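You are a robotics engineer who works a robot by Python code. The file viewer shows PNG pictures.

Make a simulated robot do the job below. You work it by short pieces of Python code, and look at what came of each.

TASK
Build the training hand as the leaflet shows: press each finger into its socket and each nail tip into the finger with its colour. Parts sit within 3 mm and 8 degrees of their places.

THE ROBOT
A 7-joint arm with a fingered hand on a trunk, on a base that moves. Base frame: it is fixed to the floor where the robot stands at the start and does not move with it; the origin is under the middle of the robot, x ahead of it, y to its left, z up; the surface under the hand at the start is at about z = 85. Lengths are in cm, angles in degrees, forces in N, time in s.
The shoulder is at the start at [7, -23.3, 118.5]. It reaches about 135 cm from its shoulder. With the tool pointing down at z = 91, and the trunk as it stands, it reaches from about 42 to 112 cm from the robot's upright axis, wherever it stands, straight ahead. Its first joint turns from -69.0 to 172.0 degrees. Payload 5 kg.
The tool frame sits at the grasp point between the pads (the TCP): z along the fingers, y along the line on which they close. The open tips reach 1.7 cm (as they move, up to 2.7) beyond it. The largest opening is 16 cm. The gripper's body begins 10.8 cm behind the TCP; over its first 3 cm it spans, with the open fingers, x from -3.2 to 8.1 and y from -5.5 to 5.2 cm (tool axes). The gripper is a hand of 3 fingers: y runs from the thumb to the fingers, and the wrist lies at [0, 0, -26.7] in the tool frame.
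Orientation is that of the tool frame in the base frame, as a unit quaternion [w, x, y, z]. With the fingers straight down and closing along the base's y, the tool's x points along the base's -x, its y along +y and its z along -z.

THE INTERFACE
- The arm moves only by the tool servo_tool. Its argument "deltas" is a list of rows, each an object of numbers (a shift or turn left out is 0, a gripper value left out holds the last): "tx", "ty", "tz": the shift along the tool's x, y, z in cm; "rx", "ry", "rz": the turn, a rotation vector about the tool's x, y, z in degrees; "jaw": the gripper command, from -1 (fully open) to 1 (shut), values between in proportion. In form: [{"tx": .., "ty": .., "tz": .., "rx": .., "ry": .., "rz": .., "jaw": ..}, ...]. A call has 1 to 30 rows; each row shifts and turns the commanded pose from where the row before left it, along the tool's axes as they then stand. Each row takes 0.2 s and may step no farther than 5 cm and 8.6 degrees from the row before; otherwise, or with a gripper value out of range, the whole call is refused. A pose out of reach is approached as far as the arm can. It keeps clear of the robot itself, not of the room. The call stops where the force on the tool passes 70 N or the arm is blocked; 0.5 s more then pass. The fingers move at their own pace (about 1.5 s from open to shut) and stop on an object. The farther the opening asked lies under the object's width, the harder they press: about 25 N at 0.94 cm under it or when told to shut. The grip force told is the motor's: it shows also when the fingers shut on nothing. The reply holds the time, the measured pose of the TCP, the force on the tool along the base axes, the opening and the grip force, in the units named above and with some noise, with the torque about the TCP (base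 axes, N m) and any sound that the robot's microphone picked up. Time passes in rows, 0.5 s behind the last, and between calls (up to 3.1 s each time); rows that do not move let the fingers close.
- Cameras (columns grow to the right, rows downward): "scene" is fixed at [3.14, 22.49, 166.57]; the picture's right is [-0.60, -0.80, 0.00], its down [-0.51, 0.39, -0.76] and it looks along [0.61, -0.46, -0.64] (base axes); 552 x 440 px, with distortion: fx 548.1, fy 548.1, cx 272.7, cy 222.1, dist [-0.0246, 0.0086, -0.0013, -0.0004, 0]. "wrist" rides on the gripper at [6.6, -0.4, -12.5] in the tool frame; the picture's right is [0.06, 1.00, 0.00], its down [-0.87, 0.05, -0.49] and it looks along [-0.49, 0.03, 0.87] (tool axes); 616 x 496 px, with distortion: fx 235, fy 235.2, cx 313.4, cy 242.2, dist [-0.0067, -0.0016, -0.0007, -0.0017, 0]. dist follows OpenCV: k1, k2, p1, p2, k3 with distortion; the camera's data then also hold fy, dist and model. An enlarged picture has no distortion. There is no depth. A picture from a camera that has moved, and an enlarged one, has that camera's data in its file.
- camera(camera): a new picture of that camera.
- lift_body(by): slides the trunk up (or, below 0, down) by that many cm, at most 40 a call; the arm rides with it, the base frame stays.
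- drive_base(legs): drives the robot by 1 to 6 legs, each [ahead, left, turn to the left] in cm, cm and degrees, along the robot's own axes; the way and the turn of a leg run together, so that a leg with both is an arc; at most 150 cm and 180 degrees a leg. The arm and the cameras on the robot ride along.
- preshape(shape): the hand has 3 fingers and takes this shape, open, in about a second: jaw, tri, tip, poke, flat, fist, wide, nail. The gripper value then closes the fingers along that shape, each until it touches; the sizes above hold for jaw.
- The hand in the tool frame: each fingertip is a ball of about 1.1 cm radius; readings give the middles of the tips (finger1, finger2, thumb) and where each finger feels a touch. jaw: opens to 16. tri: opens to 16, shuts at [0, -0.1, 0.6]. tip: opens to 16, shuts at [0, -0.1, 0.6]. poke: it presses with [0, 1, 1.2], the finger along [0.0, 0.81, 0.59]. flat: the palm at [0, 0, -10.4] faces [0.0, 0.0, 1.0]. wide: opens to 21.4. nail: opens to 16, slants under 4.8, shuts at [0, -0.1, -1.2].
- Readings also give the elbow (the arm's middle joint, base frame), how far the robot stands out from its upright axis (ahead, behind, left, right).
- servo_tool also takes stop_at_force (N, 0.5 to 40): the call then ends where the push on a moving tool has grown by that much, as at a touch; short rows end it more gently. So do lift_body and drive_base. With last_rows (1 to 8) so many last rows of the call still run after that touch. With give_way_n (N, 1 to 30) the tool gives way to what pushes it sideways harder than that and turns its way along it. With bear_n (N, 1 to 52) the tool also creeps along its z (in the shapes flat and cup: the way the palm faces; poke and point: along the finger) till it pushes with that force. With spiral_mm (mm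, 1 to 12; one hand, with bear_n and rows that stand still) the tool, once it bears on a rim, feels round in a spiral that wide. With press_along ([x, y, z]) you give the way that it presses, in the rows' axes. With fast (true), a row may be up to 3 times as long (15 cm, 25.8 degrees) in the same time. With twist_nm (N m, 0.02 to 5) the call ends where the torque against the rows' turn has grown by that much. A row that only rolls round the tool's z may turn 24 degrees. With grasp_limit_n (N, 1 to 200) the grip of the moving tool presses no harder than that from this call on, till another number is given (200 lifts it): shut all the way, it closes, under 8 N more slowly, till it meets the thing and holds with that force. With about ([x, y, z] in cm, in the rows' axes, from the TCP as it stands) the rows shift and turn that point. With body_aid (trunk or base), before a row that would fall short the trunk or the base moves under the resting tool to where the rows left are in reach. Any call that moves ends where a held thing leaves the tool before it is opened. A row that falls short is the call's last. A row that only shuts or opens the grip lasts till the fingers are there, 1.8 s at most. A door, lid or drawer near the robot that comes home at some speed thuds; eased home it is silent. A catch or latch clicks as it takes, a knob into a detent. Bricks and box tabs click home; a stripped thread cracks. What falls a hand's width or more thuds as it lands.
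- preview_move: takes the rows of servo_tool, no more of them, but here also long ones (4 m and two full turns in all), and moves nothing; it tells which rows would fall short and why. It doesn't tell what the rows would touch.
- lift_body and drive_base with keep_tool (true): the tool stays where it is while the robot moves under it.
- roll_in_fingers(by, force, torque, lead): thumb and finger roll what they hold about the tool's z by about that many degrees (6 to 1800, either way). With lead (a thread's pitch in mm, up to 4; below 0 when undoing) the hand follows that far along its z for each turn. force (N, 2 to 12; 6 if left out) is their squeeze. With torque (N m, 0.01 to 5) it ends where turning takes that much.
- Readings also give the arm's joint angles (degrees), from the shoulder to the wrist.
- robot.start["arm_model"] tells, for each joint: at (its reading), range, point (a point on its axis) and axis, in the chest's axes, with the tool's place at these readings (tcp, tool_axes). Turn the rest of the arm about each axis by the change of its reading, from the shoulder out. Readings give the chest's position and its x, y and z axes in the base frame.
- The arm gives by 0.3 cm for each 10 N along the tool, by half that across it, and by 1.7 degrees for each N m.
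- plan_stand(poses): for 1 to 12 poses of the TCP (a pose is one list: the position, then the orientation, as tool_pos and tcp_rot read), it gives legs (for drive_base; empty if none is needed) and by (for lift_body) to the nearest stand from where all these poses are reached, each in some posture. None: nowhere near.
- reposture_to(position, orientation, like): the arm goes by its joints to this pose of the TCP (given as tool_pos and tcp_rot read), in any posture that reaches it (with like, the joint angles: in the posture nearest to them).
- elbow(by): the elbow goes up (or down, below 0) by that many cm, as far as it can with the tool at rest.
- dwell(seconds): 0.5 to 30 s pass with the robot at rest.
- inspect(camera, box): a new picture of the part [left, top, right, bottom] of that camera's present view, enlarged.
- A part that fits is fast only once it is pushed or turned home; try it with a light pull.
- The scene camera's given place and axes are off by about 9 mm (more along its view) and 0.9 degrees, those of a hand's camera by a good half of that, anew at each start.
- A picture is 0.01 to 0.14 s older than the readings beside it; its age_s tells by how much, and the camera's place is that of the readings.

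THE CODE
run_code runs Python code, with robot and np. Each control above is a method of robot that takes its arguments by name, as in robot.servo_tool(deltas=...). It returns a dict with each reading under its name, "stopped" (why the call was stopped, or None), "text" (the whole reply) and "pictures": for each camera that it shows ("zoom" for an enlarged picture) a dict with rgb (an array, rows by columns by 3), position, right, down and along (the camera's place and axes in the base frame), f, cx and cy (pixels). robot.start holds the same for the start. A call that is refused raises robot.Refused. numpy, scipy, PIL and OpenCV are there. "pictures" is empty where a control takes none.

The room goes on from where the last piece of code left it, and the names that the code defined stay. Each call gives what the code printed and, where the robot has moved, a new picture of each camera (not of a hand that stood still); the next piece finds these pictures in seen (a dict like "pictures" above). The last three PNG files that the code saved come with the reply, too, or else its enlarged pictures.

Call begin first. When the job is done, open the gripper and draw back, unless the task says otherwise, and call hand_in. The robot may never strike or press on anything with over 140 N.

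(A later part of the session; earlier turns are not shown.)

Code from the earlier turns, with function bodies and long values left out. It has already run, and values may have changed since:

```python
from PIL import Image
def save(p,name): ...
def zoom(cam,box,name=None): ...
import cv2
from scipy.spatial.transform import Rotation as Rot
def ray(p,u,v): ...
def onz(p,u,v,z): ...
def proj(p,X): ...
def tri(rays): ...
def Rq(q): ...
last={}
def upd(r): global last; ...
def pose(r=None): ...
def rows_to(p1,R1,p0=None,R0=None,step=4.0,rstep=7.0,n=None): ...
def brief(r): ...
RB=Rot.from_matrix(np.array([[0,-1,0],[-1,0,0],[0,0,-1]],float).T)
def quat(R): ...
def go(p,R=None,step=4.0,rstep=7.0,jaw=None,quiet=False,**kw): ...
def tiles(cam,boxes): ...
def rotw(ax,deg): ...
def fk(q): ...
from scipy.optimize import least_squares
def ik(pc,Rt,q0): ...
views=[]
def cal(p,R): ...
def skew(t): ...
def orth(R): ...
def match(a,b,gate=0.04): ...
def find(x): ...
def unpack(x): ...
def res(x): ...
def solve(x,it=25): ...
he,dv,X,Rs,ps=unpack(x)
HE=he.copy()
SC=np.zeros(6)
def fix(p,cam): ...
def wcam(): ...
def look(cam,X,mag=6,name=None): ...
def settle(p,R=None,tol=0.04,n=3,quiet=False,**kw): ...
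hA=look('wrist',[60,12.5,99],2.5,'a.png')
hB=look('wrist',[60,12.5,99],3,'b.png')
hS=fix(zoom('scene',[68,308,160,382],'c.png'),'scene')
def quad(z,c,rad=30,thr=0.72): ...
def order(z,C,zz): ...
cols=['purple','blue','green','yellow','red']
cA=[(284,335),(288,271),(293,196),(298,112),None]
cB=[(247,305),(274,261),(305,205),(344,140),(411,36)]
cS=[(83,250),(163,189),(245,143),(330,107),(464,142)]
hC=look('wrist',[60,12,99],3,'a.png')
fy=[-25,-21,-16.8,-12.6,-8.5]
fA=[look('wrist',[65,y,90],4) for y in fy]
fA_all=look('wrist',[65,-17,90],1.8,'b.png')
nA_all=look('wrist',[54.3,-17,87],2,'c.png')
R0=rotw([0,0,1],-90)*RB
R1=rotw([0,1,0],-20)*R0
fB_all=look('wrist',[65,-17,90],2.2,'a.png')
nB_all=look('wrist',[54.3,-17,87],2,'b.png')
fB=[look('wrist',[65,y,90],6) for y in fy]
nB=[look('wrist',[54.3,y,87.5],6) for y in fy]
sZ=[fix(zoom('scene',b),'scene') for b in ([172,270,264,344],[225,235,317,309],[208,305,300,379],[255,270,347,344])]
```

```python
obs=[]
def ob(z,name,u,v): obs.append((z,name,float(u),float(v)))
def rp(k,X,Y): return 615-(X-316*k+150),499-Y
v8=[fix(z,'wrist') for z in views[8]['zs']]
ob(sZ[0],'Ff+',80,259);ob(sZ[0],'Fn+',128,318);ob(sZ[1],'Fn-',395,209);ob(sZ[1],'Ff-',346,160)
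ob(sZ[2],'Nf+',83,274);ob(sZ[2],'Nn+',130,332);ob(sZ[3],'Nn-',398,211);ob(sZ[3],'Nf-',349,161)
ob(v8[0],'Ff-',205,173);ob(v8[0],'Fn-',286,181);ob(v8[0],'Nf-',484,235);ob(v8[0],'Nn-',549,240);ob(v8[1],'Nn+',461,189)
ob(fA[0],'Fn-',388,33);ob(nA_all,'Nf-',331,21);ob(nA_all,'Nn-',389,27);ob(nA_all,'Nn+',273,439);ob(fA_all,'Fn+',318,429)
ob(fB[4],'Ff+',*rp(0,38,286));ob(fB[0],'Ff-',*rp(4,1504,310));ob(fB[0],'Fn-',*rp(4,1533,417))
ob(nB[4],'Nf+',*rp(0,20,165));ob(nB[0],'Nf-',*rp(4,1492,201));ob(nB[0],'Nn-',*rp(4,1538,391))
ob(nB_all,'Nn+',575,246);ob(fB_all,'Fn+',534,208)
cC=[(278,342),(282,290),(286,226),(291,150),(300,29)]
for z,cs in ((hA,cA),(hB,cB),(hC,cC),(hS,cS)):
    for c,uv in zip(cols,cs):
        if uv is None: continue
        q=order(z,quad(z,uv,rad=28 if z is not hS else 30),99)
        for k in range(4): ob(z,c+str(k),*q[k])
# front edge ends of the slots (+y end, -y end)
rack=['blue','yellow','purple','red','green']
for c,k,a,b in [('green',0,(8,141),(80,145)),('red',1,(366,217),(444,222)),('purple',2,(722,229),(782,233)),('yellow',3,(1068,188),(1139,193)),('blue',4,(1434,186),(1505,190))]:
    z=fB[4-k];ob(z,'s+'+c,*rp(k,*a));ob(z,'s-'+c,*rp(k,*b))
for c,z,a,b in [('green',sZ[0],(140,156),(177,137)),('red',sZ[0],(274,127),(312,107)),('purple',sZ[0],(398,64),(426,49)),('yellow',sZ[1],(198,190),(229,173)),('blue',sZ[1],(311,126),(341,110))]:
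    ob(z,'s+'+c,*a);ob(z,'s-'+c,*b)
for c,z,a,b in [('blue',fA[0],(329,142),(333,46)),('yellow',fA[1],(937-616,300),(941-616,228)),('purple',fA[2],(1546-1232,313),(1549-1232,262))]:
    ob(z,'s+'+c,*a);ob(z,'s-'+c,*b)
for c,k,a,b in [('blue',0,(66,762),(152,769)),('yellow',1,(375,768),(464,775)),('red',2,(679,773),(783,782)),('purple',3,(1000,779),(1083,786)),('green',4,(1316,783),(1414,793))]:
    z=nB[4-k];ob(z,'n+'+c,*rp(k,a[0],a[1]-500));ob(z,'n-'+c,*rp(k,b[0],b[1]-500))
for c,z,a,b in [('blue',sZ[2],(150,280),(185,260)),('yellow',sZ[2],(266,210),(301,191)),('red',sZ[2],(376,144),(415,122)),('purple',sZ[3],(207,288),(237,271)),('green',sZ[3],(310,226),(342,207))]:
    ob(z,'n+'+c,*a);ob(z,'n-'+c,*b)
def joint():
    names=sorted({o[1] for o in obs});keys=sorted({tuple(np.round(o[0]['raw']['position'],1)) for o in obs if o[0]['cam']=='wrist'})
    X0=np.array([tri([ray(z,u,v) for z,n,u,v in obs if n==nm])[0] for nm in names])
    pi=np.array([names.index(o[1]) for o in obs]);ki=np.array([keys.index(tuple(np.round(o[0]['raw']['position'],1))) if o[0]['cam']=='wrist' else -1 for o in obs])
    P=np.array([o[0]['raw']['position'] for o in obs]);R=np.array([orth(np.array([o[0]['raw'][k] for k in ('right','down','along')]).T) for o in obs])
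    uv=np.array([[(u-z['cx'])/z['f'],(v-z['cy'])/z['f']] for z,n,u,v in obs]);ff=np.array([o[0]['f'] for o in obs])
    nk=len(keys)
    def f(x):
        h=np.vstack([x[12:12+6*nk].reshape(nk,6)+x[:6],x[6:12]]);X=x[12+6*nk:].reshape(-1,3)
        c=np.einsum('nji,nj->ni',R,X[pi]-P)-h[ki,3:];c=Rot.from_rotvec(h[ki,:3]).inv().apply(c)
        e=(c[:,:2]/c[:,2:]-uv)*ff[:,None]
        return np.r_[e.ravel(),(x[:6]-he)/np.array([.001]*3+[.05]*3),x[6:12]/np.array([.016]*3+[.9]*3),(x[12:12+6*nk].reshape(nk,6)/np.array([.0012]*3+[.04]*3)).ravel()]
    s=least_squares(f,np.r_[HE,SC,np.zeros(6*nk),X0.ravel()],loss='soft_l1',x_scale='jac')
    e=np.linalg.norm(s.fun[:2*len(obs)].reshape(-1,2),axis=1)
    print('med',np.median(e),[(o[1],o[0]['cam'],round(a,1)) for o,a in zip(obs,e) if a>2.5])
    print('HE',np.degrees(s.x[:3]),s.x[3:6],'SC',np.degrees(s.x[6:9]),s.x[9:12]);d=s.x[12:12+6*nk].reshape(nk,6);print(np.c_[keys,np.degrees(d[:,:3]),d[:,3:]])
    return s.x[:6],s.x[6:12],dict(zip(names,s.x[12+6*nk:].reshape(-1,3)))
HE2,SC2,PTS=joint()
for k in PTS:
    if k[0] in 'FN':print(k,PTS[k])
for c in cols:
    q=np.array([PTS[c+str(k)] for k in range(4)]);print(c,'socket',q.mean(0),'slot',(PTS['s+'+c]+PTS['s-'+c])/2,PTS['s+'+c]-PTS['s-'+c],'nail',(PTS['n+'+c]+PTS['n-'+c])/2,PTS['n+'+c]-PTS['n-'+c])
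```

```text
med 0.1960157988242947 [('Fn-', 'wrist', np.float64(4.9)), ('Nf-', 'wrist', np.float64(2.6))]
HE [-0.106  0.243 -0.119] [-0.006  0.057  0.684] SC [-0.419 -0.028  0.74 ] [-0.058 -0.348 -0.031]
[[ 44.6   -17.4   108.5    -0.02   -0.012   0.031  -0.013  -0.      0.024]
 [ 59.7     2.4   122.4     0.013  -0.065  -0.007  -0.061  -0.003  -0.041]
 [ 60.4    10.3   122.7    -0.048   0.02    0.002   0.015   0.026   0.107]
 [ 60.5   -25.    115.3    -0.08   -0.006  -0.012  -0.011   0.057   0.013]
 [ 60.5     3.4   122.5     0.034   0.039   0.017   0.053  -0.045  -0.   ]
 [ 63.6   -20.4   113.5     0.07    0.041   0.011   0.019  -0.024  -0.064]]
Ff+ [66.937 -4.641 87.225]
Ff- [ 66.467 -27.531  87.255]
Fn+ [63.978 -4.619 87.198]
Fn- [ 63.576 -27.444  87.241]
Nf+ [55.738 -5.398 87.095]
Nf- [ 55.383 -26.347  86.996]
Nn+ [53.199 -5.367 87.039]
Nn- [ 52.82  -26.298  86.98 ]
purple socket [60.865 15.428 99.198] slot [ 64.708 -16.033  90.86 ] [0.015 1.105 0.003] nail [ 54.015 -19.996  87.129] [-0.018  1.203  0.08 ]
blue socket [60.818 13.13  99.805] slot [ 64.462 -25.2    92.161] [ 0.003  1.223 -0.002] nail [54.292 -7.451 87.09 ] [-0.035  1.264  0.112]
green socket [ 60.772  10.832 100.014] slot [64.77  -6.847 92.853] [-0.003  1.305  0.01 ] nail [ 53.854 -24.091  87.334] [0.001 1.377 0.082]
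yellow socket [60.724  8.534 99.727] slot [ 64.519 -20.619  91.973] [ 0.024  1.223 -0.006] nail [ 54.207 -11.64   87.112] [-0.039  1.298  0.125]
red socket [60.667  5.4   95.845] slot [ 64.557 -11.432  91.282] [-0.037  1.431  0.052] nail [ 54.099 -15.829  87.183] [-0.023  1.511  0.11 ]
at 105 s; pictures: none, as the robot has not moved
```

```python
HE=HE2.copy();SC=SC2.copy()
def refix(z):
    p=dict(z['raw']);p['rgb']=z['rgb'];q=fix(p,z['cam']);q['tool']=z['tool'];return q
def onx(p,u,v,xx):
    o,d=ray(p,u,v); return o+d*(xx-o[0])/d[0]
SOCK={c:np.mean([PTS[c+str(k)] for k in range(4)],0) for c in cols}
SLOT0={c:(PTS['s+'+c]+PTS['s-'+c])/2 for c in cols}
FING={c:np.array([65.02+(SLOT0[c][1]+27.5)*0.44/22.87,SLOT0[c][1],87.23]) for c in cols}
for c,k,top,l,r_ in [('green',0,(38,77),(63,338),(163,325)),('red',1,(405,158),(380,345),(487,335)),('purple',2,(752,168),(712,345),(795,345)),('yellow',3,(1109,126),(1029,348),(1121,348)),('blue',4,(1478,123),(1360,335),(1455,362))]:
    z=refix(fB[4-k]);t=onx(z,*rp(k,*top),SLOT0[c][0]+0.3)
    w=np.linalg.norm(onz(z,*rp(k,*l),87.45)-onz(z,*rp(k,*r_),87.45))
    print(c,FING[c],'slot h',SLOT0[c][2]-87.23,'top',t-FING[c],'dia',w)
for c,k,top,l,r_ in [('blue',0,(60,672),(76,760),(148,767)),('yellow',1,(391,680),(385,768),(461,773)),('red',2,(728,690),(685,773),(776,780)),('purple',3,(1061,690),(1006,779),(1079,784)),('green',4,(1412,699),(1323,783),(1408,791))]:
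    z=refix(nB[4-k]);n=(PTS['n+'+c]+PTS['n-'+c])/2
    xx=52.82+1.28+(n[1]+26.3)*0.367/20.93-0.1
    a=onx(z,*rp(k,l[0],l[1]-500),xx);b=onx(z,*rp(k,r_[0],r_[1]-500),xx)
    print(c,'top',onx(z,*rp(k,top[0],top[1]-500),xx),'base',(a+b)/2,'w',np.linalg.norm(a-b))
z=refix(hC)
print([onz(z,*uv,86.8) for uv in [(171,150),(413,165),(245,40)]])
```

```text
green [65.417 -6.847 87.23 ] slot h 5.622639322752221 top [-0.347 -0.03   6.825] dia 2.008522977057416
red [ 65.329 -11.432  87.23 ] slot h 4.052098888105391 top [-0.472 -0.038  5.241] dia 2.1737977422253625
purple [ 65.241 -16.033  87.23 ] slot h 3.6301196677250545 top [-0.232  0.056  4.852] dia 1.6717240636101607
yellow [ 65.152 -20.619  87.23 ] slot h 4.7430398149390385 top [-0.333  0.052  5.935] dia 1.8477333702091459
blue [ 65.064 -25.2    87.23 ] slot h 4.931210093281578 top [-0.303  0.104  6.139] dia 1.8894990427379104
blue top [54.331 -7.478 89.731] base [54.331 -7.431 87.017] w 1.087630165930732
yellow top [ 54.257 -11.616  89.687] base [ 54.257 -11.636  86.98 ] w 1.144105837253551
red top [ 54.184 -15.823  89.599] base [ 54.184 -15.79   86.963] w 1.3417152892290478
purple top [ 54.111 -19.972  89.707] base [ 54.111 -20.031  86.888] w 1.0611689323892015
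green top [ 54.039 -24.18   89.632] base [ 54.039 -24.239  86.887] w 1.2231226848057242
[array([66.765, 11.767, 86.8  ]), array([54.923, 11.727, 86.8  ]), array([63.263,  6.671, 86.8  ])]
at 105 s; pictures: none, as the robot has not moved
```

```python
RF=rotw([0,0,1],24)*RB
def brief(r):
    p,R=pose(r)
    e=np.degrees((R*RREF.inv()).as_rotvec())
    print('t',r['t'],'pos',p,'rot',e.round(1),'F',r.get('mean force',r['ft_force']),'open',r['opening'],'grip',r['finger_force'],'stop',r['stopped'])
RREF=RF
def tipsW(r=None):
    r=r or last;p,R=pose(r);return p+R.apply(np.array(r['fingertips']))
def nudge(p,R,n=2,gain=0.8,quiet=False):
    for i in range(n):
        p0,R0=pose()
        if np.linalg.norm(p0-p)<0.04 and np.degrees((R0*R.inv()).magnitude())<0.25: break
        pt=p0+gain*(np.array(p)-p0);Rt=R0*Rot.from_rotvec(gain*(R0.inv()*R).as_rotvec())
        upd(robot.servo_tool(deltas=rows_to(pt,Rt)+[{'tx':0}]))
    if not quiet: brief(last)
upd(robot.preshape(shape='tip'))
upd(robot.servo_tool(deltas=[{'jaw':0.5}]))
c='purple'
g=FING[c]+[0,0,3.55]-RF.apply([0,0.27,0])
go(g+[0,0,12],RF);go(g+[0,0,5],RF,step=2);nudge(g+[0,0,5],RF)
def mark(z,pts,name=None,col=(0,255,255)):
    im=z['rgb'].copy()
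    for X in pts:
        u,v=proj(z,X)
        if abs(u)<5000 and abs(v)<5000: cv2.drawMarker(im,(int(round(u)),int(round(v))),col,cv2.MARKER_CROSS,9,1)
    if name: Image.fromarray(im).save(name)
    return im
z=look('wrist',FING[c]+[0,0,4],4);mark(z,[PTS['s+'+c],PTS['s-'+c],FING[c]+[0,0,4.85]]+list(tipsW()),'a.png');print(last['fingertips'])
```

```text
t 110.4 pos [ 65.45 -15.89 102.8 ] rot [-0.3  0.3  0.1] F [0.3, -0.8, -0.2] open 4.0 grip 0.0 stop None
t 112.2 pos [ 65.63 -15.94  95.72] rot [ 0.1 -0.3 -0. ] F [-0.2, 0.4, -0.1] open 4.0 grip 0.1 stop None
t 113.2 pos [ 65.39 -15.98  95.74] rot [0.4 0.  0.1] F [-1.1, -0.3, 0.6] open 4.0 grip 0.0 stop None
[[1.56, 3.05, 0.68], [-1.49, 3.0, 0.73], [-0.06, -3.13, 0.47]]
at 113 s; pictures: scene, wrist, a.png
```

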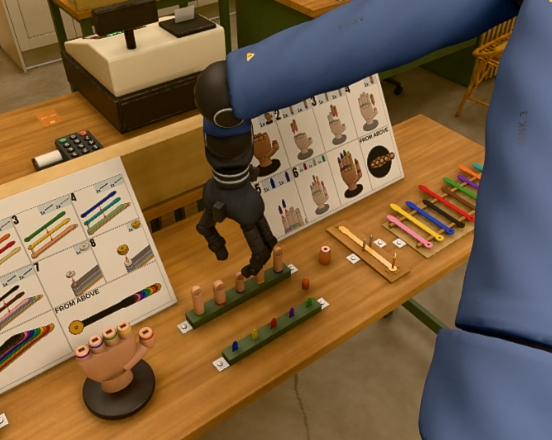

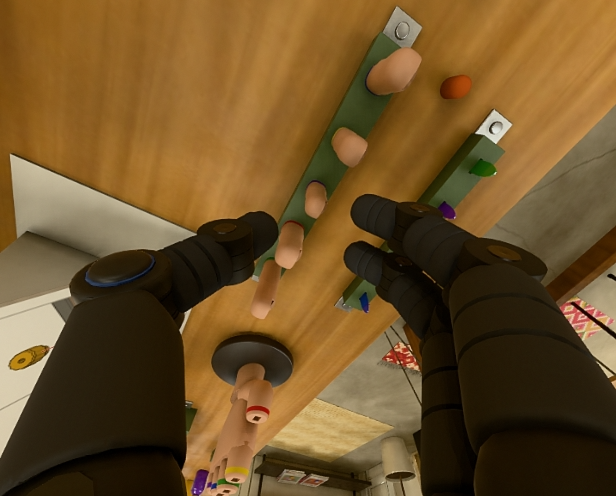

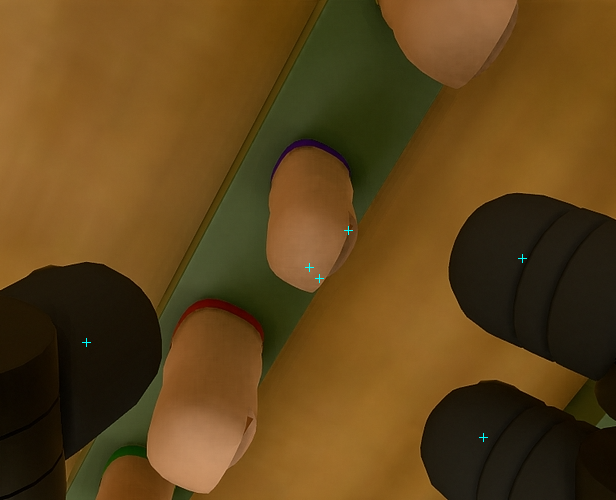

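```python
upd(robot.servo_tool(deltas=[{'jaw':0.62}]))
r=go(g,RF,step=1,stop_at_force=5)
nudge(g,RF)
z=look('wrist',FING[c]+[0,0,3],4);mark(z,[PTS['s+'+c],PTS['s-'+c],FING[c]+[0,0,4.85]]+list(tipsW()),'a.png')
r=upd(robot.servo_tool(deltas=[{'jaw':1.0},{'tx':0},{'tx':0}],grasp_limit_n=6));print(r['text'])
z=look('wrist',FING[c]+[0,0,3],4);mark(z,[PTS['s+'+c],PTS['s-'+c],FING[c]+[0,0,4.85]]+list(tipsW()),'b.png')
look('scene',FING[c]+[0,0,3],6,'c.png');
```

```text
t 116.4 pos [ 65.49 -15.98  90.86] rot [ 0.1 -0.1  0.1] F [0.6, -0.4, 0.2] open 2.91 grip 0.1 stop None
t 117.9 pos [ 65.5  -15.89  90.83] rot [ 0.2 -0.1  0.1] F [-0.3, -0.2, 0.2] open 2.91 grip 0.1 stop None
t: 119.3
tool_pos: [65.49, -15.9, 90.78]
tcp_rot: [-0.002, 0.839, -0.544, 0.0]
ft_force: [-0.3, -0.4, 0.5]
mean force: [-0.13, -0.07, 0.33]
wrist_torque: [0.0, 0.01, -0.01]
opening: 0.71
finger_force: 6.0
shape: tip
fingertips: [[1.48, 1.24, 0.54], [-1.5, 1.19, 0.6], [0.06, -1.53, 0.5]]
touch: [[0.9, 0.7, 0.77], [-0.88, 0.65, 0.61], [0.17, -0.62, 0.49]]
joint angles: [-11.0, 124.6, -8.9, 118.5, -54.7, 19.5, -53.3]
elbow: [34.85, -37.95, 148.67]
joints allow a turn about the tool's z of: [230.0, -120.0]
trunk travel left (down, up): [-57.5, 36.5]
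robot x, y, heading: [-9.99, 18.07, 25.2]
stands out: [61.2, 28.0, 28.0, 80.4]
chest position: [-9.37, 17.38, 118.47]
chest axes: [[0.9051, 0.4252, -0.0025], [-0.4252, 0.9051, 0.0058], [0.0048, -0.0042, 1.0]]
at 119 s; pictures: scene, wrist, a.png, b.png, c.png
```

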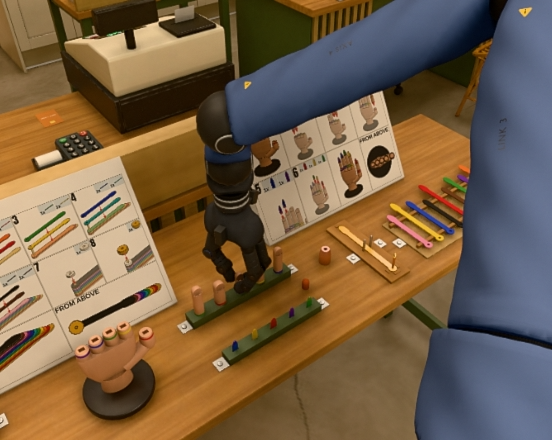

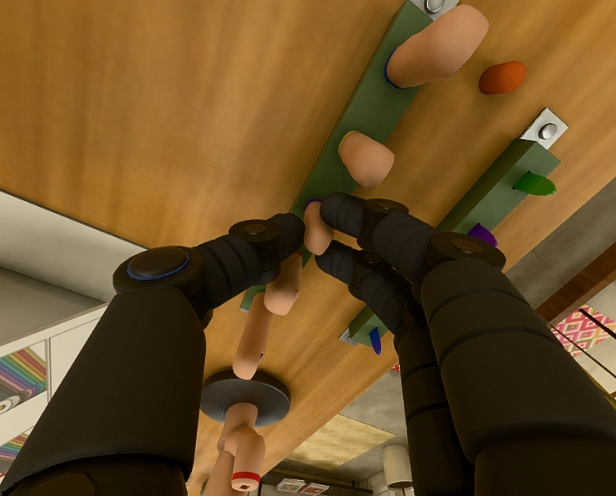

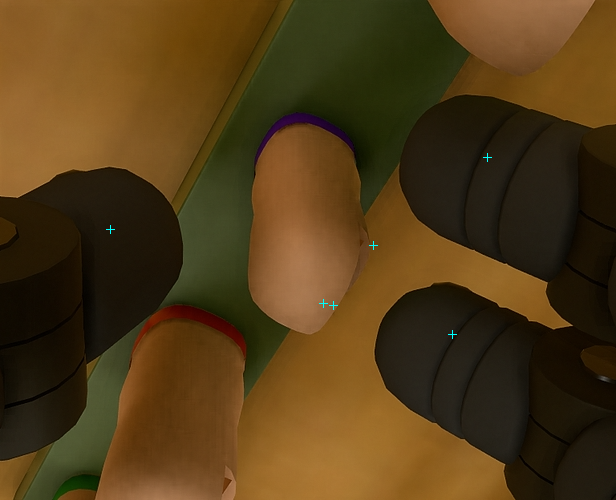

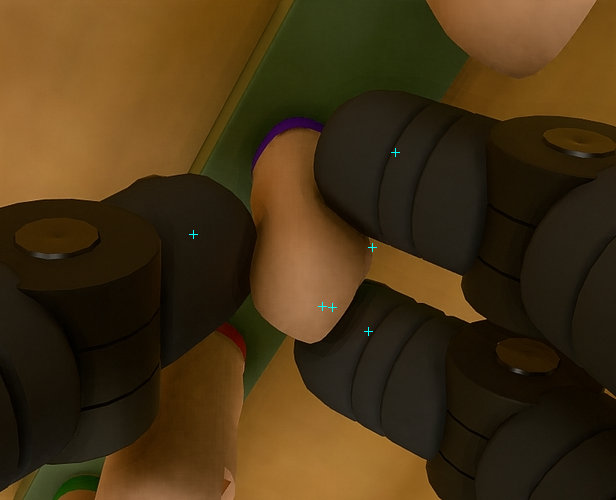

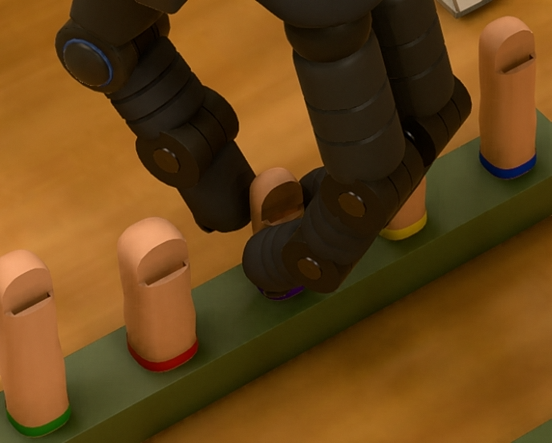

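```python
r=upd(robot.servo_tool(deltas=[{'jaw':1.0},{'tx':0},{'tx':0}],grasp_limit_n=18));brief(r);print(r['fingertips'],r.get('touch'))
zg=look('wrist',FING[c]+[0,0,3],4,'a.png');Pg=pose()
for i in range(4):
    r=upd(robot.servo_tool(deltas=[{'tz':-0.3},{'tz':-0.3}],stop_at_force=12));brief(r)
    if r['stopped']:break
print(r['fingertips'],r.get('touch'))
zl=look('wrist',FING[c]+[0,0,3]+pose()[0]-Pg[0],4,'b.png')
look('scene',FING[c]+[0,0,3],6,'c.png');
```

```text
t 120.4 pos [ 65.47 -15.9   90.8 ] rot [ 0.1 -0.1  0.1] F [-0.28, -0.48, 0.26] open 0.61 grip 12.7 stop None
[[1.48, 1.24, 0.54], [-1.54, 1.13, 0.61], [-0.07, -1.43, 0.37]] [[0.9, 0.87, 0.68], [-0.79, 0.76, 0.58], [0.24, -0.44, 0.54]]
t 121.3 pos [ 65.41 -15.99  91.38] rot [ 0.3 -0.   0.1] F [0.0, -0.5, 0.0] open 0.61 grip 12.6 stop None
t 122.0 pos [ 65.34 -15.85  92.  ] rot [ 0.2 -0.1  0.1] F [-0.5, -0.3, 0.4] open 0.61 grip 12.5 stop None
t 123.1 pos [ 65.45 -15.7   92.52] rot [ 0.2 -0.1  0.1] F [0.1, -0.5, 0.2] open 0.61 grip 12.4 stop None
t 123.8 pos [ 65.49 -15.75  93.33] rot [ 0.2 -0.1  0.1] F [-0.4, 0.1, 0.1] open 0.61 grip 12.6 stop None
[[1.48, 1.24, 0.54], [-1.54, 1.13, 0.61], [-0.07, -1.43, 0.37]] [[0.86, 0.83, 0.64], [-0.83, 0.71, 0.63], [0.21, -0.48, 0.53]]
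at 124 s; pictures: scene, wrist, a.png, b.png, c.png
```

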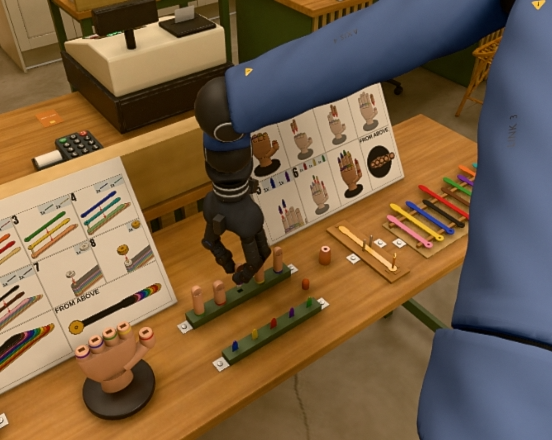

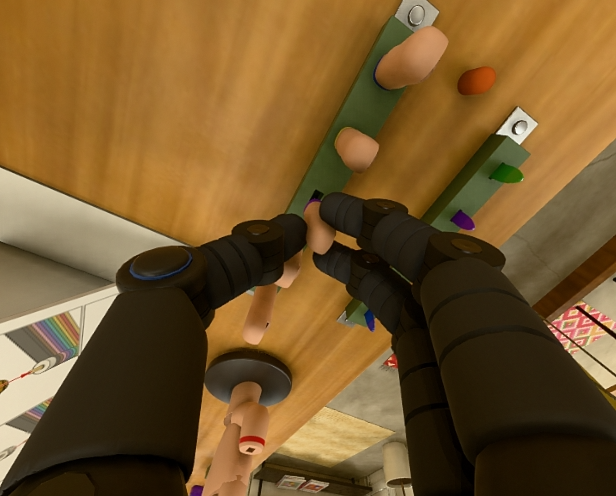

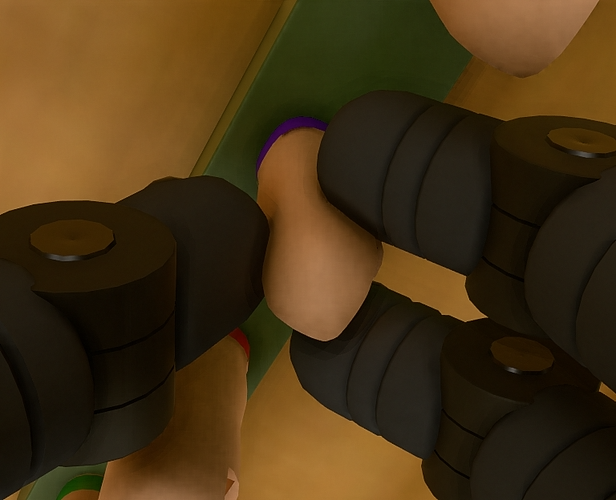

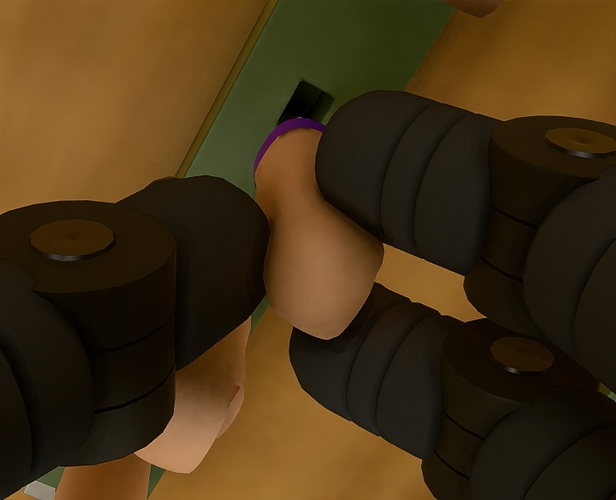

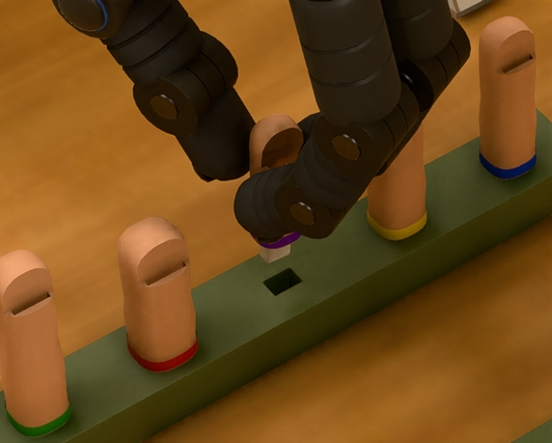

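```python
def up(d,step=1.5,**kw):
    p,R=pose();return go(p+[0,0,d],R,step=step,quiet=True,**kw)
up(16,3)
mp=np.array([60.9,13,108.5])
go(mp,RF)
def hz(X,mag=6):
    p,R=pose();return p+R.apply(X)
mv=[]
for a in (90,24,-25):
    R=rotw([0,0,1],a)*RB;go(mp,R,quiet=True);upd(robot.dwell(seconds=0.5));mv.append(look('scene',hz([0,0,2.5]),6))
def crop(z,X,h=90,k=3,pts=()):
    u,v=proj(z,X);x0,y0=int(round(u))-h,int(round(v))-h
    q=dict(z);q['rgb']=cv2.warpAffine(z['rgb'],np.array([[k,0,-k*x0],[0,k,-k*y0]],float),(2*h*k,2*h*k),flags=cv2.INTER_CUBIC)
    q['f']=z['f']*k;q['cx']=(z['cx']-x0)*k;q['cy']=(z['cy']-y0)*k
    return q
def T2W(z,X): return z['tool'][0]+z['tool'][1].apply(X)
mc=[crop(z,T2W(z,[0,0,1.8]),100,3) for z in mv]
Image.fromarray(np.hstack([z['rgb'] for z in mc])).save('a.png')
```

```text
t 127.5 pos [ 60.91  12.91 108.18] rot [-0.4 -0.2  0.1] F [-0.1, 0.1, -0.3] open 0.6 grip 18.1 stop None
at 136 s; pictures: scene, wrist, a.png
```

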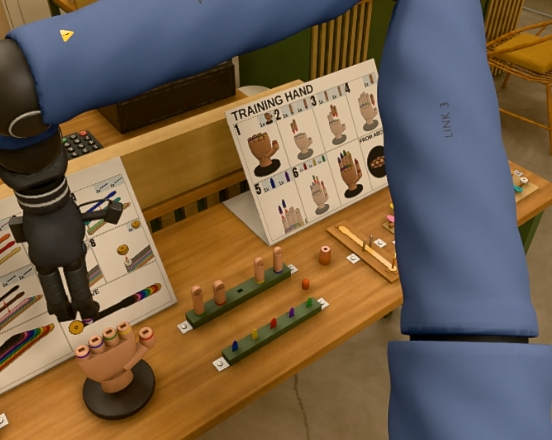

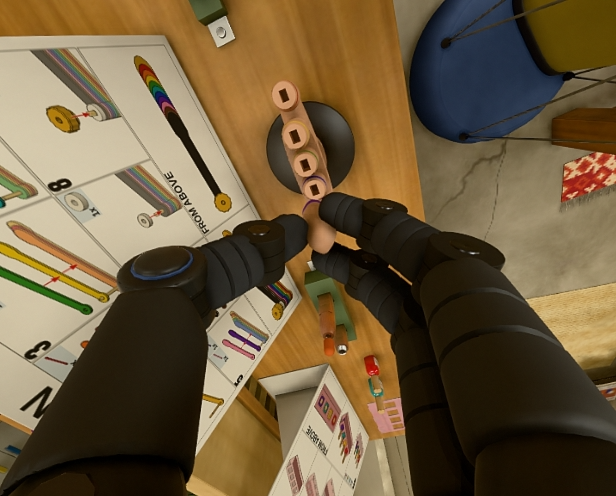

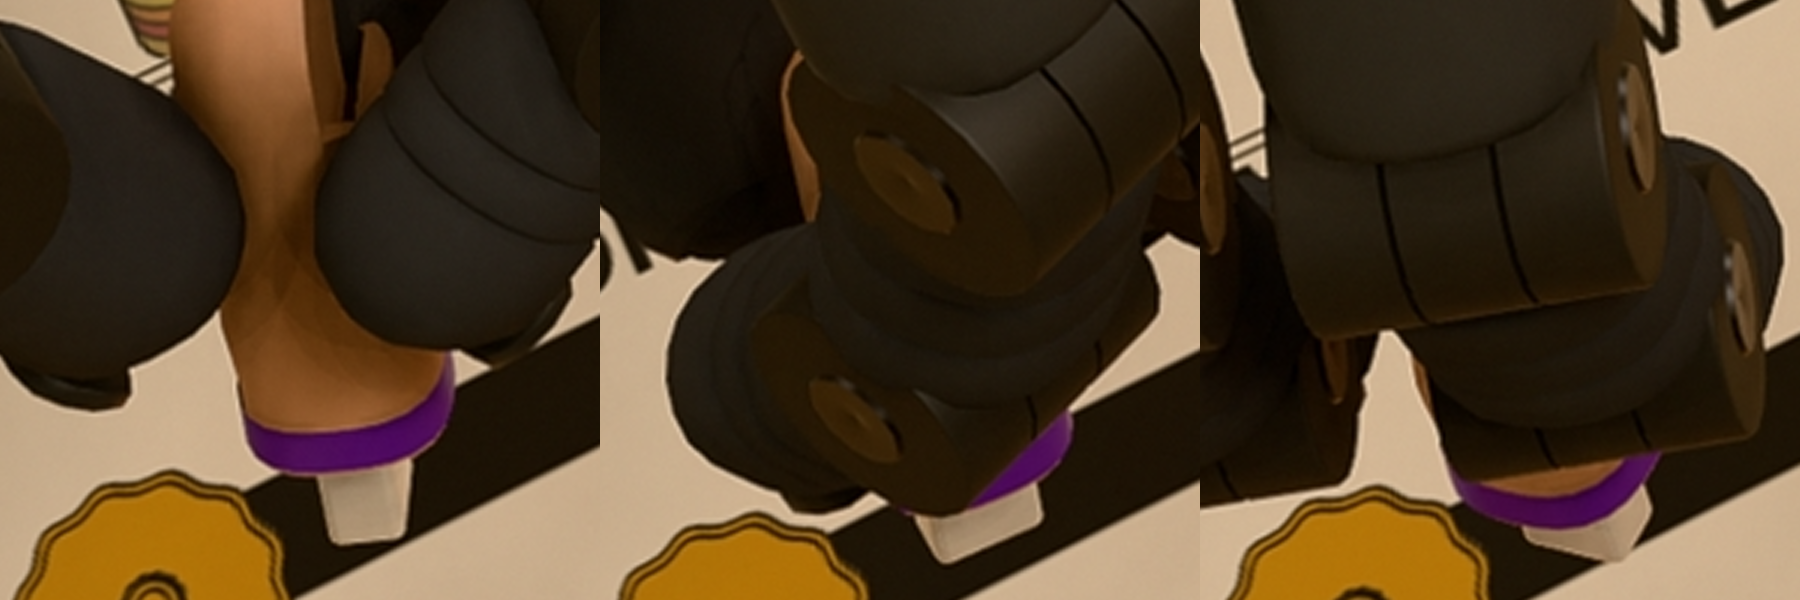

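```python
def fitpeg(ob_,prior=None,Rh=None):
    Rh=RF.inv() if Rh is None else Rh   # world axes of the piece in the tool frame when picked
    def P(x,sx,sy): return x[:3]+Rh.apply(rotw([0,0,1],x[3]).apply([sx*x[4],sy*x[5],0]))
    def f(x):
        e=[(proj(z,T2W(z,P(x,sx,sy)))-[u,v])/z['f']*85/0.03 for z,sx,sy,u,v in ob_]
        pr=[x[3]/6,(x[4]-0.28)/0.05,(x[5]-0.43)/0.05] if prior is None else [x[3]/5,(x[4]-prior[4])/0.01,(x[5]-prior[5])/0.01]
        return np.r_[np.ravel(e),pr]
    s=least_squares(f,[0,0.1,4.7,0,.28,.43]);print('peg',s.x,'res mm',(s.fun[:-3]*0.3).round(2));return s.x
peg=fitpeg([(mc[0],1,1,331,545),(mc[0],-1,1,405,541),(mc[1],-1,1,348,564),(mc[1],-1,-1,442,519),(mc[2],-1,1,324,540),(mc[2],-1,-1,420,562),(mc[2],1,-1,448,520)])
print('expected base in tool',Pg[1].inv().apply(FING[c]-Pg[0]))
mc2=crop(mv[0],T2W(mv[0],[0,0,1.]),150,2.5 if 0 else 3)
base=Pg[1].inv().apply(FING[c]-Pg[0])
mark(mc2,[T2W(mc2,base+[0,0,-h]) for h in (-1.2,0,1,2,3,4,4.85)],'a.png');
```

```text
peg [ 0.092  0.046  4.56  -8.196  0.273  0.407] res mm [ 0.56  0.55  0.01  0.46  0.36 -0.51  0.75 -0.01  0.22 -0.33 -0.77  0.02  0.13 -0.63]
expected base in tool [0.032 0.27  3.57 ]
at 136 s; pictures: a.png
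```

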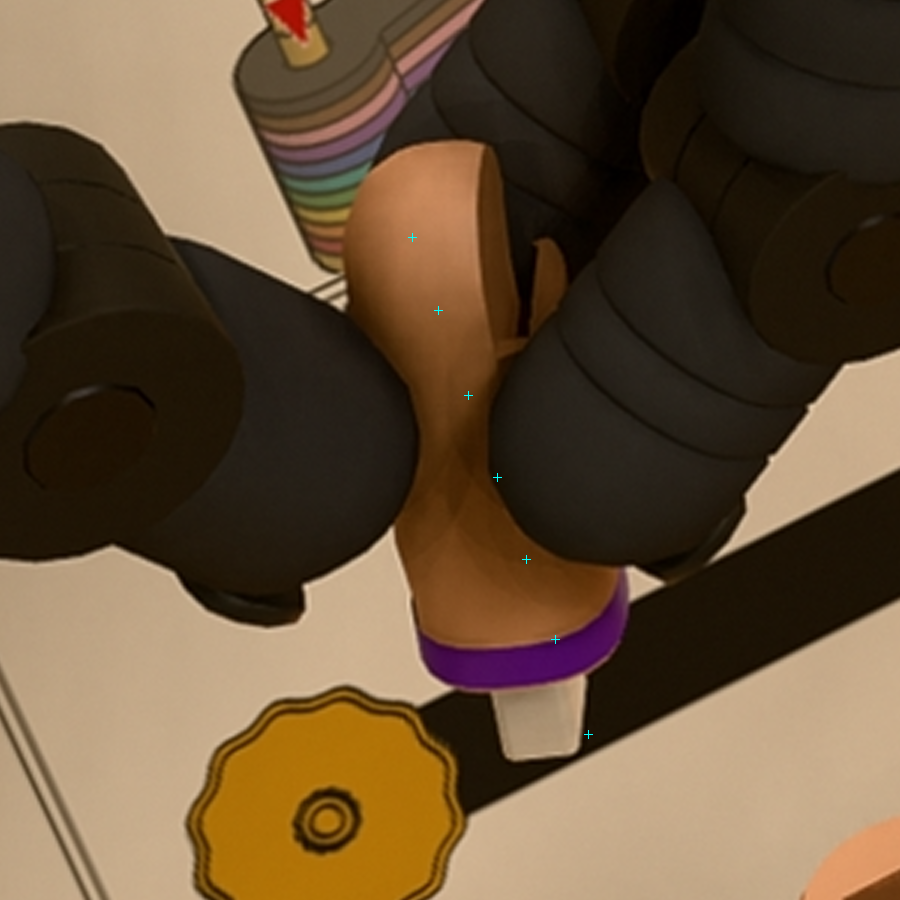

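```python
go(mp,rotw([0,0,1],60)*RB);upd(robot.dwell(seconds=0.5))
m3=look('scene',hz([0,0,2.0]),6);m3c=crop(m3,T2W(m3,[0,0,1.]),150,3);save(m3c,'a.png')
wz=look('wrist',hz([0,0,1]),6,'b.png');print(last['fingertips'],last.get('touch'),last['finger_force'])
```

```text
t 139.3 pos [ 60.99  12.93 108.45] rot [ 0.   0.  35.9] F [0.3, -0.2, -0.5] open 0.61 grip 18.2 stop None
[[1.49, 1.25, 0.62], [-1.46, 0.98, 0.57], [-0.06, -1.28, 0.4]] [[0.88, 0.76, 0.57], [-0.86, 0.78, 0.53], [0.15, -0.42, 0.49]] 17.8
at 140 s; pictures: scene, wrist, a.png, b.png
```

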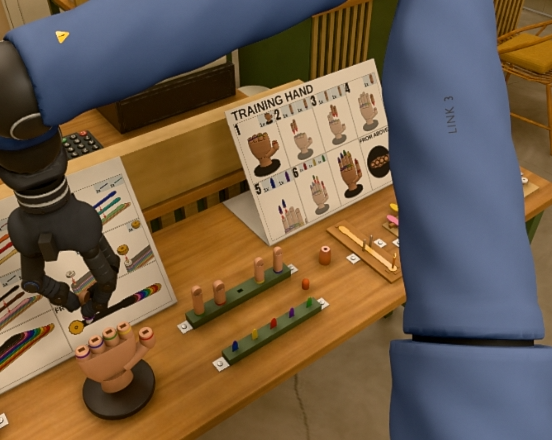

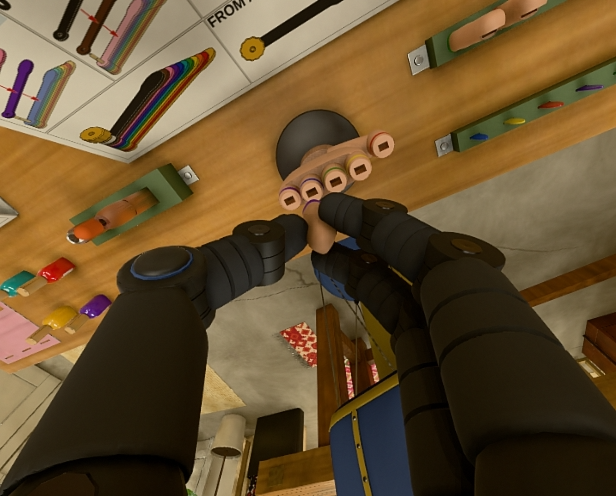

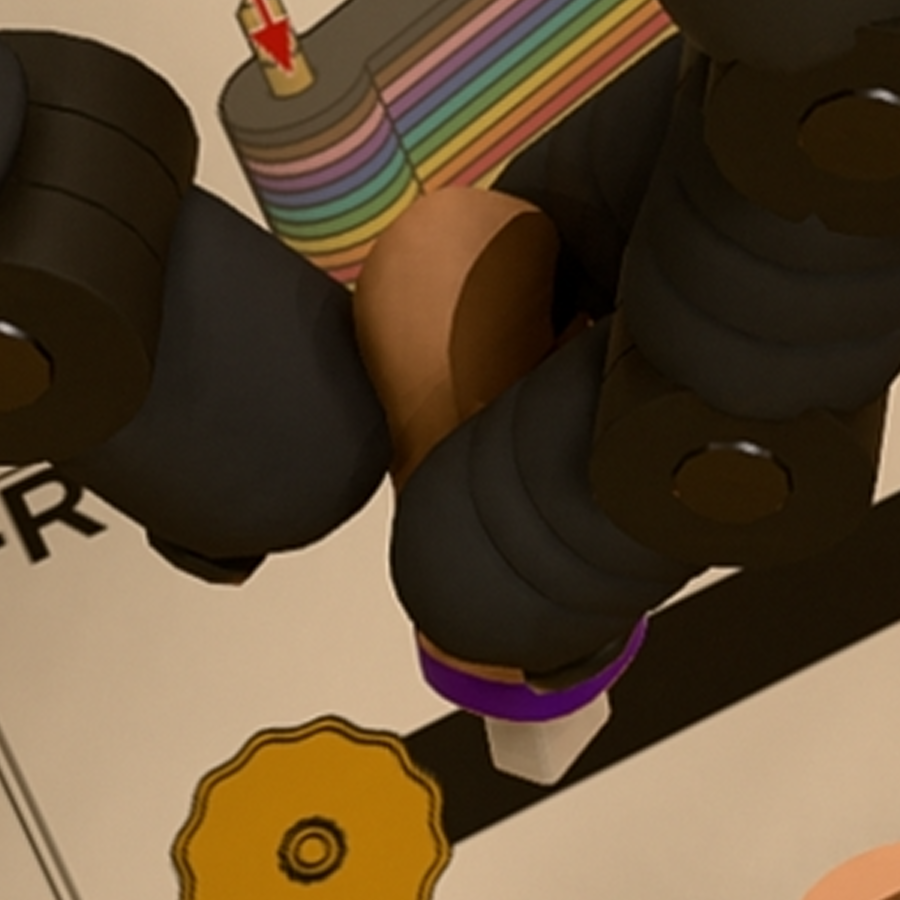

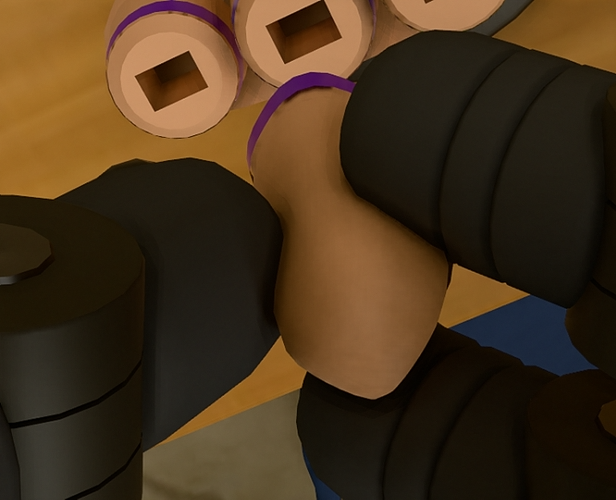

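```python
z=refix(fB[2])
o=np.array([onx(z,*rp(2,*uv),SLOT0['purple'][0]+0.3)-FING['purple'] for uv in [(714,219),(713,200),(720,180),(735,171),(752,168),(772,172),(788,184),(796,202),(796,224)]]);print(o)
DIM={c:dict(xs=SLOT0[c][0]-FING[c][0],hs=SLOT0[c][2]-87.23,ws=np.linalg.norm(PTS['s+'+c]-PTS['s-'+c])/2,r=r_/2) for c,r_ in zip(cols,[1.67,1.88,1.98,1.86,2.17])}
def curves(c):
    d=DIM[c];t=np.linspace(0,np.pi,60);n=2.3
    sp=lambda a,n:np.sign(a)*np.abs(a)**(2/n)
    w=d['r']*0.86;H=d['hs']+1.21;z0=d['hs']+0.3
    face=np.c_[np.full(60,d['xs']+0.3),w*sp(np.cos(t),n),z0+(H-z0)*sp(np.sin(t),n)]
    face=np.vstack([[d['xs']+0.3,w,d['hs']],face,[d['xs']+0.3,-w,d['hs']]])
    t=np.linspace(0,2*np.pi,120)
    ring=lambda h,r:np.c_[r*sp(np.cos(t),2.4),r*sp(np.sin(t),2.4),np.full(120,h)]
    return dict(face=face,rb=ring(0.04,d['r']),rt=ring(0.40,d['r']),
      slot=np.array([[d['xs'],d['ws'],d['hs']],[d['xs'],-d['ws'],d['hs']],[d['xs']+.26,-d['ws'],d['hs']],[d['xs']+.26,d['ws'],d['hs']],[d['xs'],d['ws'],d['hs']]]),
      peg=np.array([[.275*a,.41*b,-1.0] for a,b in [(1,1),(-1,1),(-1,-1),(1,-1),(1,1)]]))
def projN(z,X):
    X=np.atleast_2d(X)-z['position'];d=X@z['along']
    return np.c_[z['cx']+z['f']*(X@z['right'])/d,z['cy']+z['f']*(X@z['down'])/d]
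def draw(z,cs,tf,im=None,col=(0,255,255)):
    im=z['rgb'].copy() if im is None else im
    for k,C in cs.items():
        cv2.polylines(im,[np.round(projN(z,tf(C))*16).astype(np.int32)],False,col,1,cv2.LINE_AA,4)
    return im
ims=[]
for k,c_ in enumerate(['green','red','purple','yellow','blue']):
    z=refix(fB[4-k]);ims.append(draw(z,curves(c_),lambda C:C+FING[c_])[::-1,::-1][:,130:486])
Image.fromarray(np.hstack(ims)).save('a.png')
ims=[]
for k,c_ in enumerate(['blue','yellow','purple']):
    z=refix(fA[k]);ims.append(draw(z,curves(c_),lambda C:C+FING[c_])[:,150:450])
z=refix(sZ[0]);im=z['rgb'].copy()
for c_ in ['green','red','purple']: draw(z,curves(c_),lambda C:C+FING[c_],im)
ims.append(np.pad(im,((0,57),(0,0),(0,0))))
Image.fromarray(np.hstack(ims)).save('b.png')
```

```text
[[-0.232  0.753  3.586]
 [-0.232  0.768  4.046]
 [-0.232  0.636  4.53 ]
 [-0.232  0.363  4.76 ]
 [-0.232  0.056  4.852]
 [-0.232 -0.306  4.786]
 [-0.232 -0.601  4.528]
 [-0.232 -0.759  4.113]
 [-0.232 -0.774  3.58 ]]
at 140 s; pictures: a.png, b.png
```

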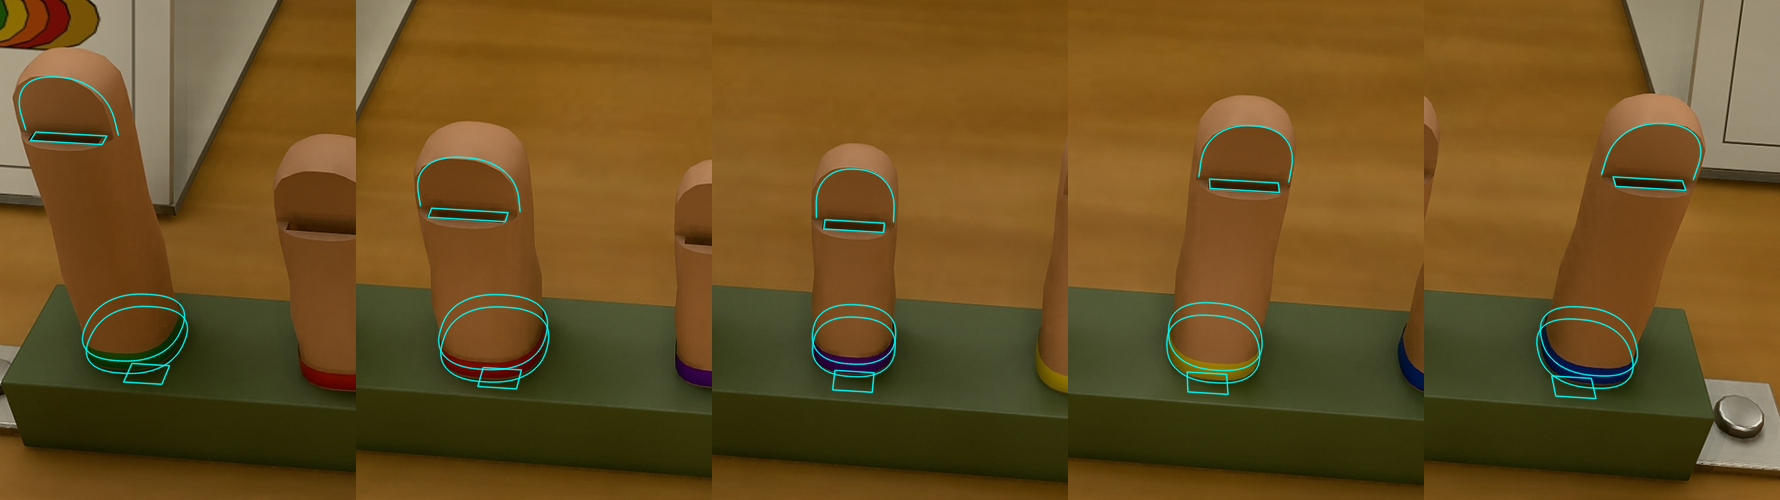

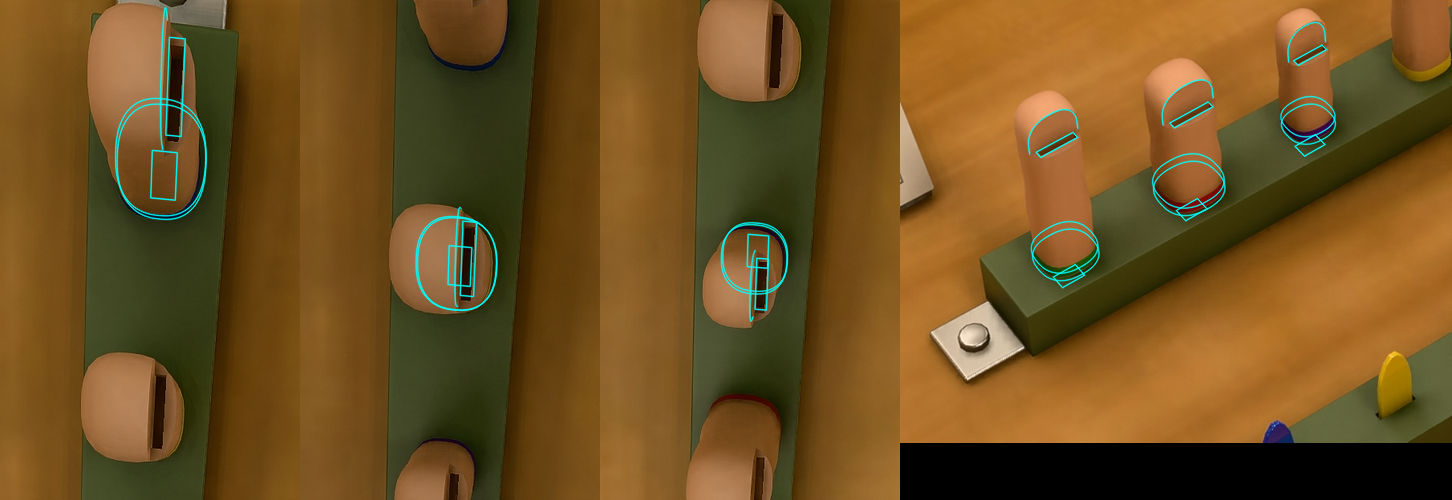

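```python
def curves(c):
    d=DIM[c];t=np.linspace(0,np.pi,60);n=2.3
    sp=lambda a,n:np.sign(a)*np.abs(a)**(2/n)
    w=d['r']*(0.91 if c=='purple' else 0.88);H=d['hs']+1.21;z0=d['hs']+0.3
    face=np.c_[np.full(60,d['xs']+0.3),w*sp(np.cos(t),n),z0+(H-z0)*sp(np.sin(t),n)]
    face=np.vstack([[d['xs']+0.3,w,d['hs']],face,[d['xs']+0.3,-w,d['hs']]])
    t=np.linspace(0,2*np.pi,120)
    ring=lambda h,r:np.c_[0.93*r*sp(np.cos(t),2.5),0.98*r*sp(np.sin(t),2.5),np.full(120,h)]
    return dict(face=face,rb=ring(0.06,d['r']),rt=ring(0.44,d['r']),
      slot=np.array([[d['xs'],d['ws'],d['hs']],[d['xs'],-d['ws'],d['hs']],[d['xs']+.26,-d['ws'],d['hs']],[d['xs']+.26,d['ws'],d['hs']],[d['xs'],d['ws'],d['hs']]]),
      peg=np.array([[.275*a,.41*b,-1.0] for a,b in [(1,1),(-1,1),(-1,-1),(1,-1),(1,1)]]))
def d2poly(P,q):
    a=P[:-1];d=P[1:]-a;t=np.clip(((q-a)*d).sum(1)/(d*d).sum(1).clip(1e-9),0,1);e=q-(a+t[:,None]*d);n=np.linalg.norm(e,axis=1);i=n.argmin()
    return n[i]*np.sign(d[i,0]*e[i,1]-d[i,1]*e[i,0])
def fitheld(cs,ob_,t0,Rh,sig=(0.3,8),slack=0.05):
    # ob_: (picture, key, [(u,v),...]); key = curve name or a 3D point of the piece. Result: piece frame in tool frame
    zs=[]
    for o in ob_:
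        if o[0]['cam']=='scene' and not any(np.allclose(o[0]['tool'][1].as_quat(),z[1].as_quat()) and np.allclose(o[0]['tool'][0],z[0]) for z in zs): zs.append(o[0]['tool'])
    idx=[next((i for i,z in enumerate(zs) if np.allclose(o[0]['tool'][1].as_quat(),z[1].as_quat()) and np.allclose(o[0]['tool'][0],z[0])),-1) if o[0]['cam']=='scene' else -1 for o in ob_]
    def f(x):
        R=Rh*Rot.from_rotvec(np.radians(x[3:6]));t=t0+x[:3];e=[]
        for (z,k,uvs),i in zip(ob_,idx):
            sh=x[6+3*i:9+3*i] if i>=0 else 0
            C=cs[k] if isinstance(k,str) else np.array([k],float)
            Xw=T2W(z,t+R.apply(C))+sh;P=projN(z,Xw);s=np.linalg.norm(Xw[0]-z['position'])/z['f']/0.025
            for q in uvs:
                if isinstance(k,str): e.append(d2poly(P,np.array(q,float))*s)
                else: e+=list((P[0]-q)*s)
        return np.r_[e,x[:3]/sig[0],x[3:6]/sig[1],x[6:]/slack]
    s=least_squares(f,np.zeros(6+3*len(zs)),loss='soft_l1');x=s.x
    n=len(s.fun)-len(x);cov=np.linalg.inv(s.jac.T@s.jac)
    print('shift',x[:3],'rot(piece axes)',x[3:6].round(1),'sd',np.sqrt(np.diag(cov))[:6].round(2),'rms mm',(np.sqrt(np.mean(s.fun[:n]**2))*.25).round(2),'slack',x[6:].round(2))
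    return t0+x[:3],Rh*Rot.from_rotvec(np.radians(x[3:6]))
pg=lambda a,b:(.275*a,.41*b,-1.0)
cs=curves('purple')
ob_=[(mc[0],pg(1,1),[(331,545)]),(mc[0],pg(-1,1),[(405,541)]),(mc[1],pg(-1,1),[(348,564)]),(mc[1],pg(-1,-1),[(442,519)]),(mc[2],pg(-1,1),[(324,540)]),(mc[2],pg(-1,-1),[(420,562)]),(mc[2],pg(1,-1),[(448,520)]),
(m3c,pg(1,1),[(494,766)]),(m3c,pg(-1,1),[(552,785)]),(m3c,pg(-1,-1),[(610,714)]),
(m3c,'face',[(530,210),(480,252),(455,310),(449,365),(556,235)]),(mc2,'face',[(486,146),(478,200),(486,300)]),
(mc2,'rb',[(430,672),(480,688),(560,681),(610,655),(629,610)]),(m3c,'rb',[(430,685),(480,712),(540,720),(600,695),(640,650)]),
(wz,'face',[(375,398),(400,383),(430,330)]),(wz,'rb',[(250,140),(275,92),(315,73),(345,79)]),(wz,'rt',[(275,112),(310,89)])]
tH,RH=fitheld(cs,ob_,base,Pg[1].inv())
def showheld(zs,cs,t,R,name):
    ims=[draw(z,cs,lambda C:T2W(z,t+R.apply(C))) for z in zs];h=600
    Image.fromarray(np.hstack([cv2.resize(i,(int(i.shape[1]*h/i.shape[0]),h),interpolation=cv2.INTER_AREA) for i in ims])).save(name)
showheld([mc2,m3c,wz],cs,tH,RH,'a.png')
```

```text
shift [-0.042 -0.116 -0.231] rot(piece axes) [ 4.5 -5.3 -1. ] sd [0.02 0.02 0.05 0.45 0.22 1.08] rms mm 0.38 slack [ 0.04  0.03  0.05 -0.07 -0.01 -0.05 -0.21 -0.08 -0.06 -0.06  0.05 -0.04]
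at 140 s; pictures: a.png
```

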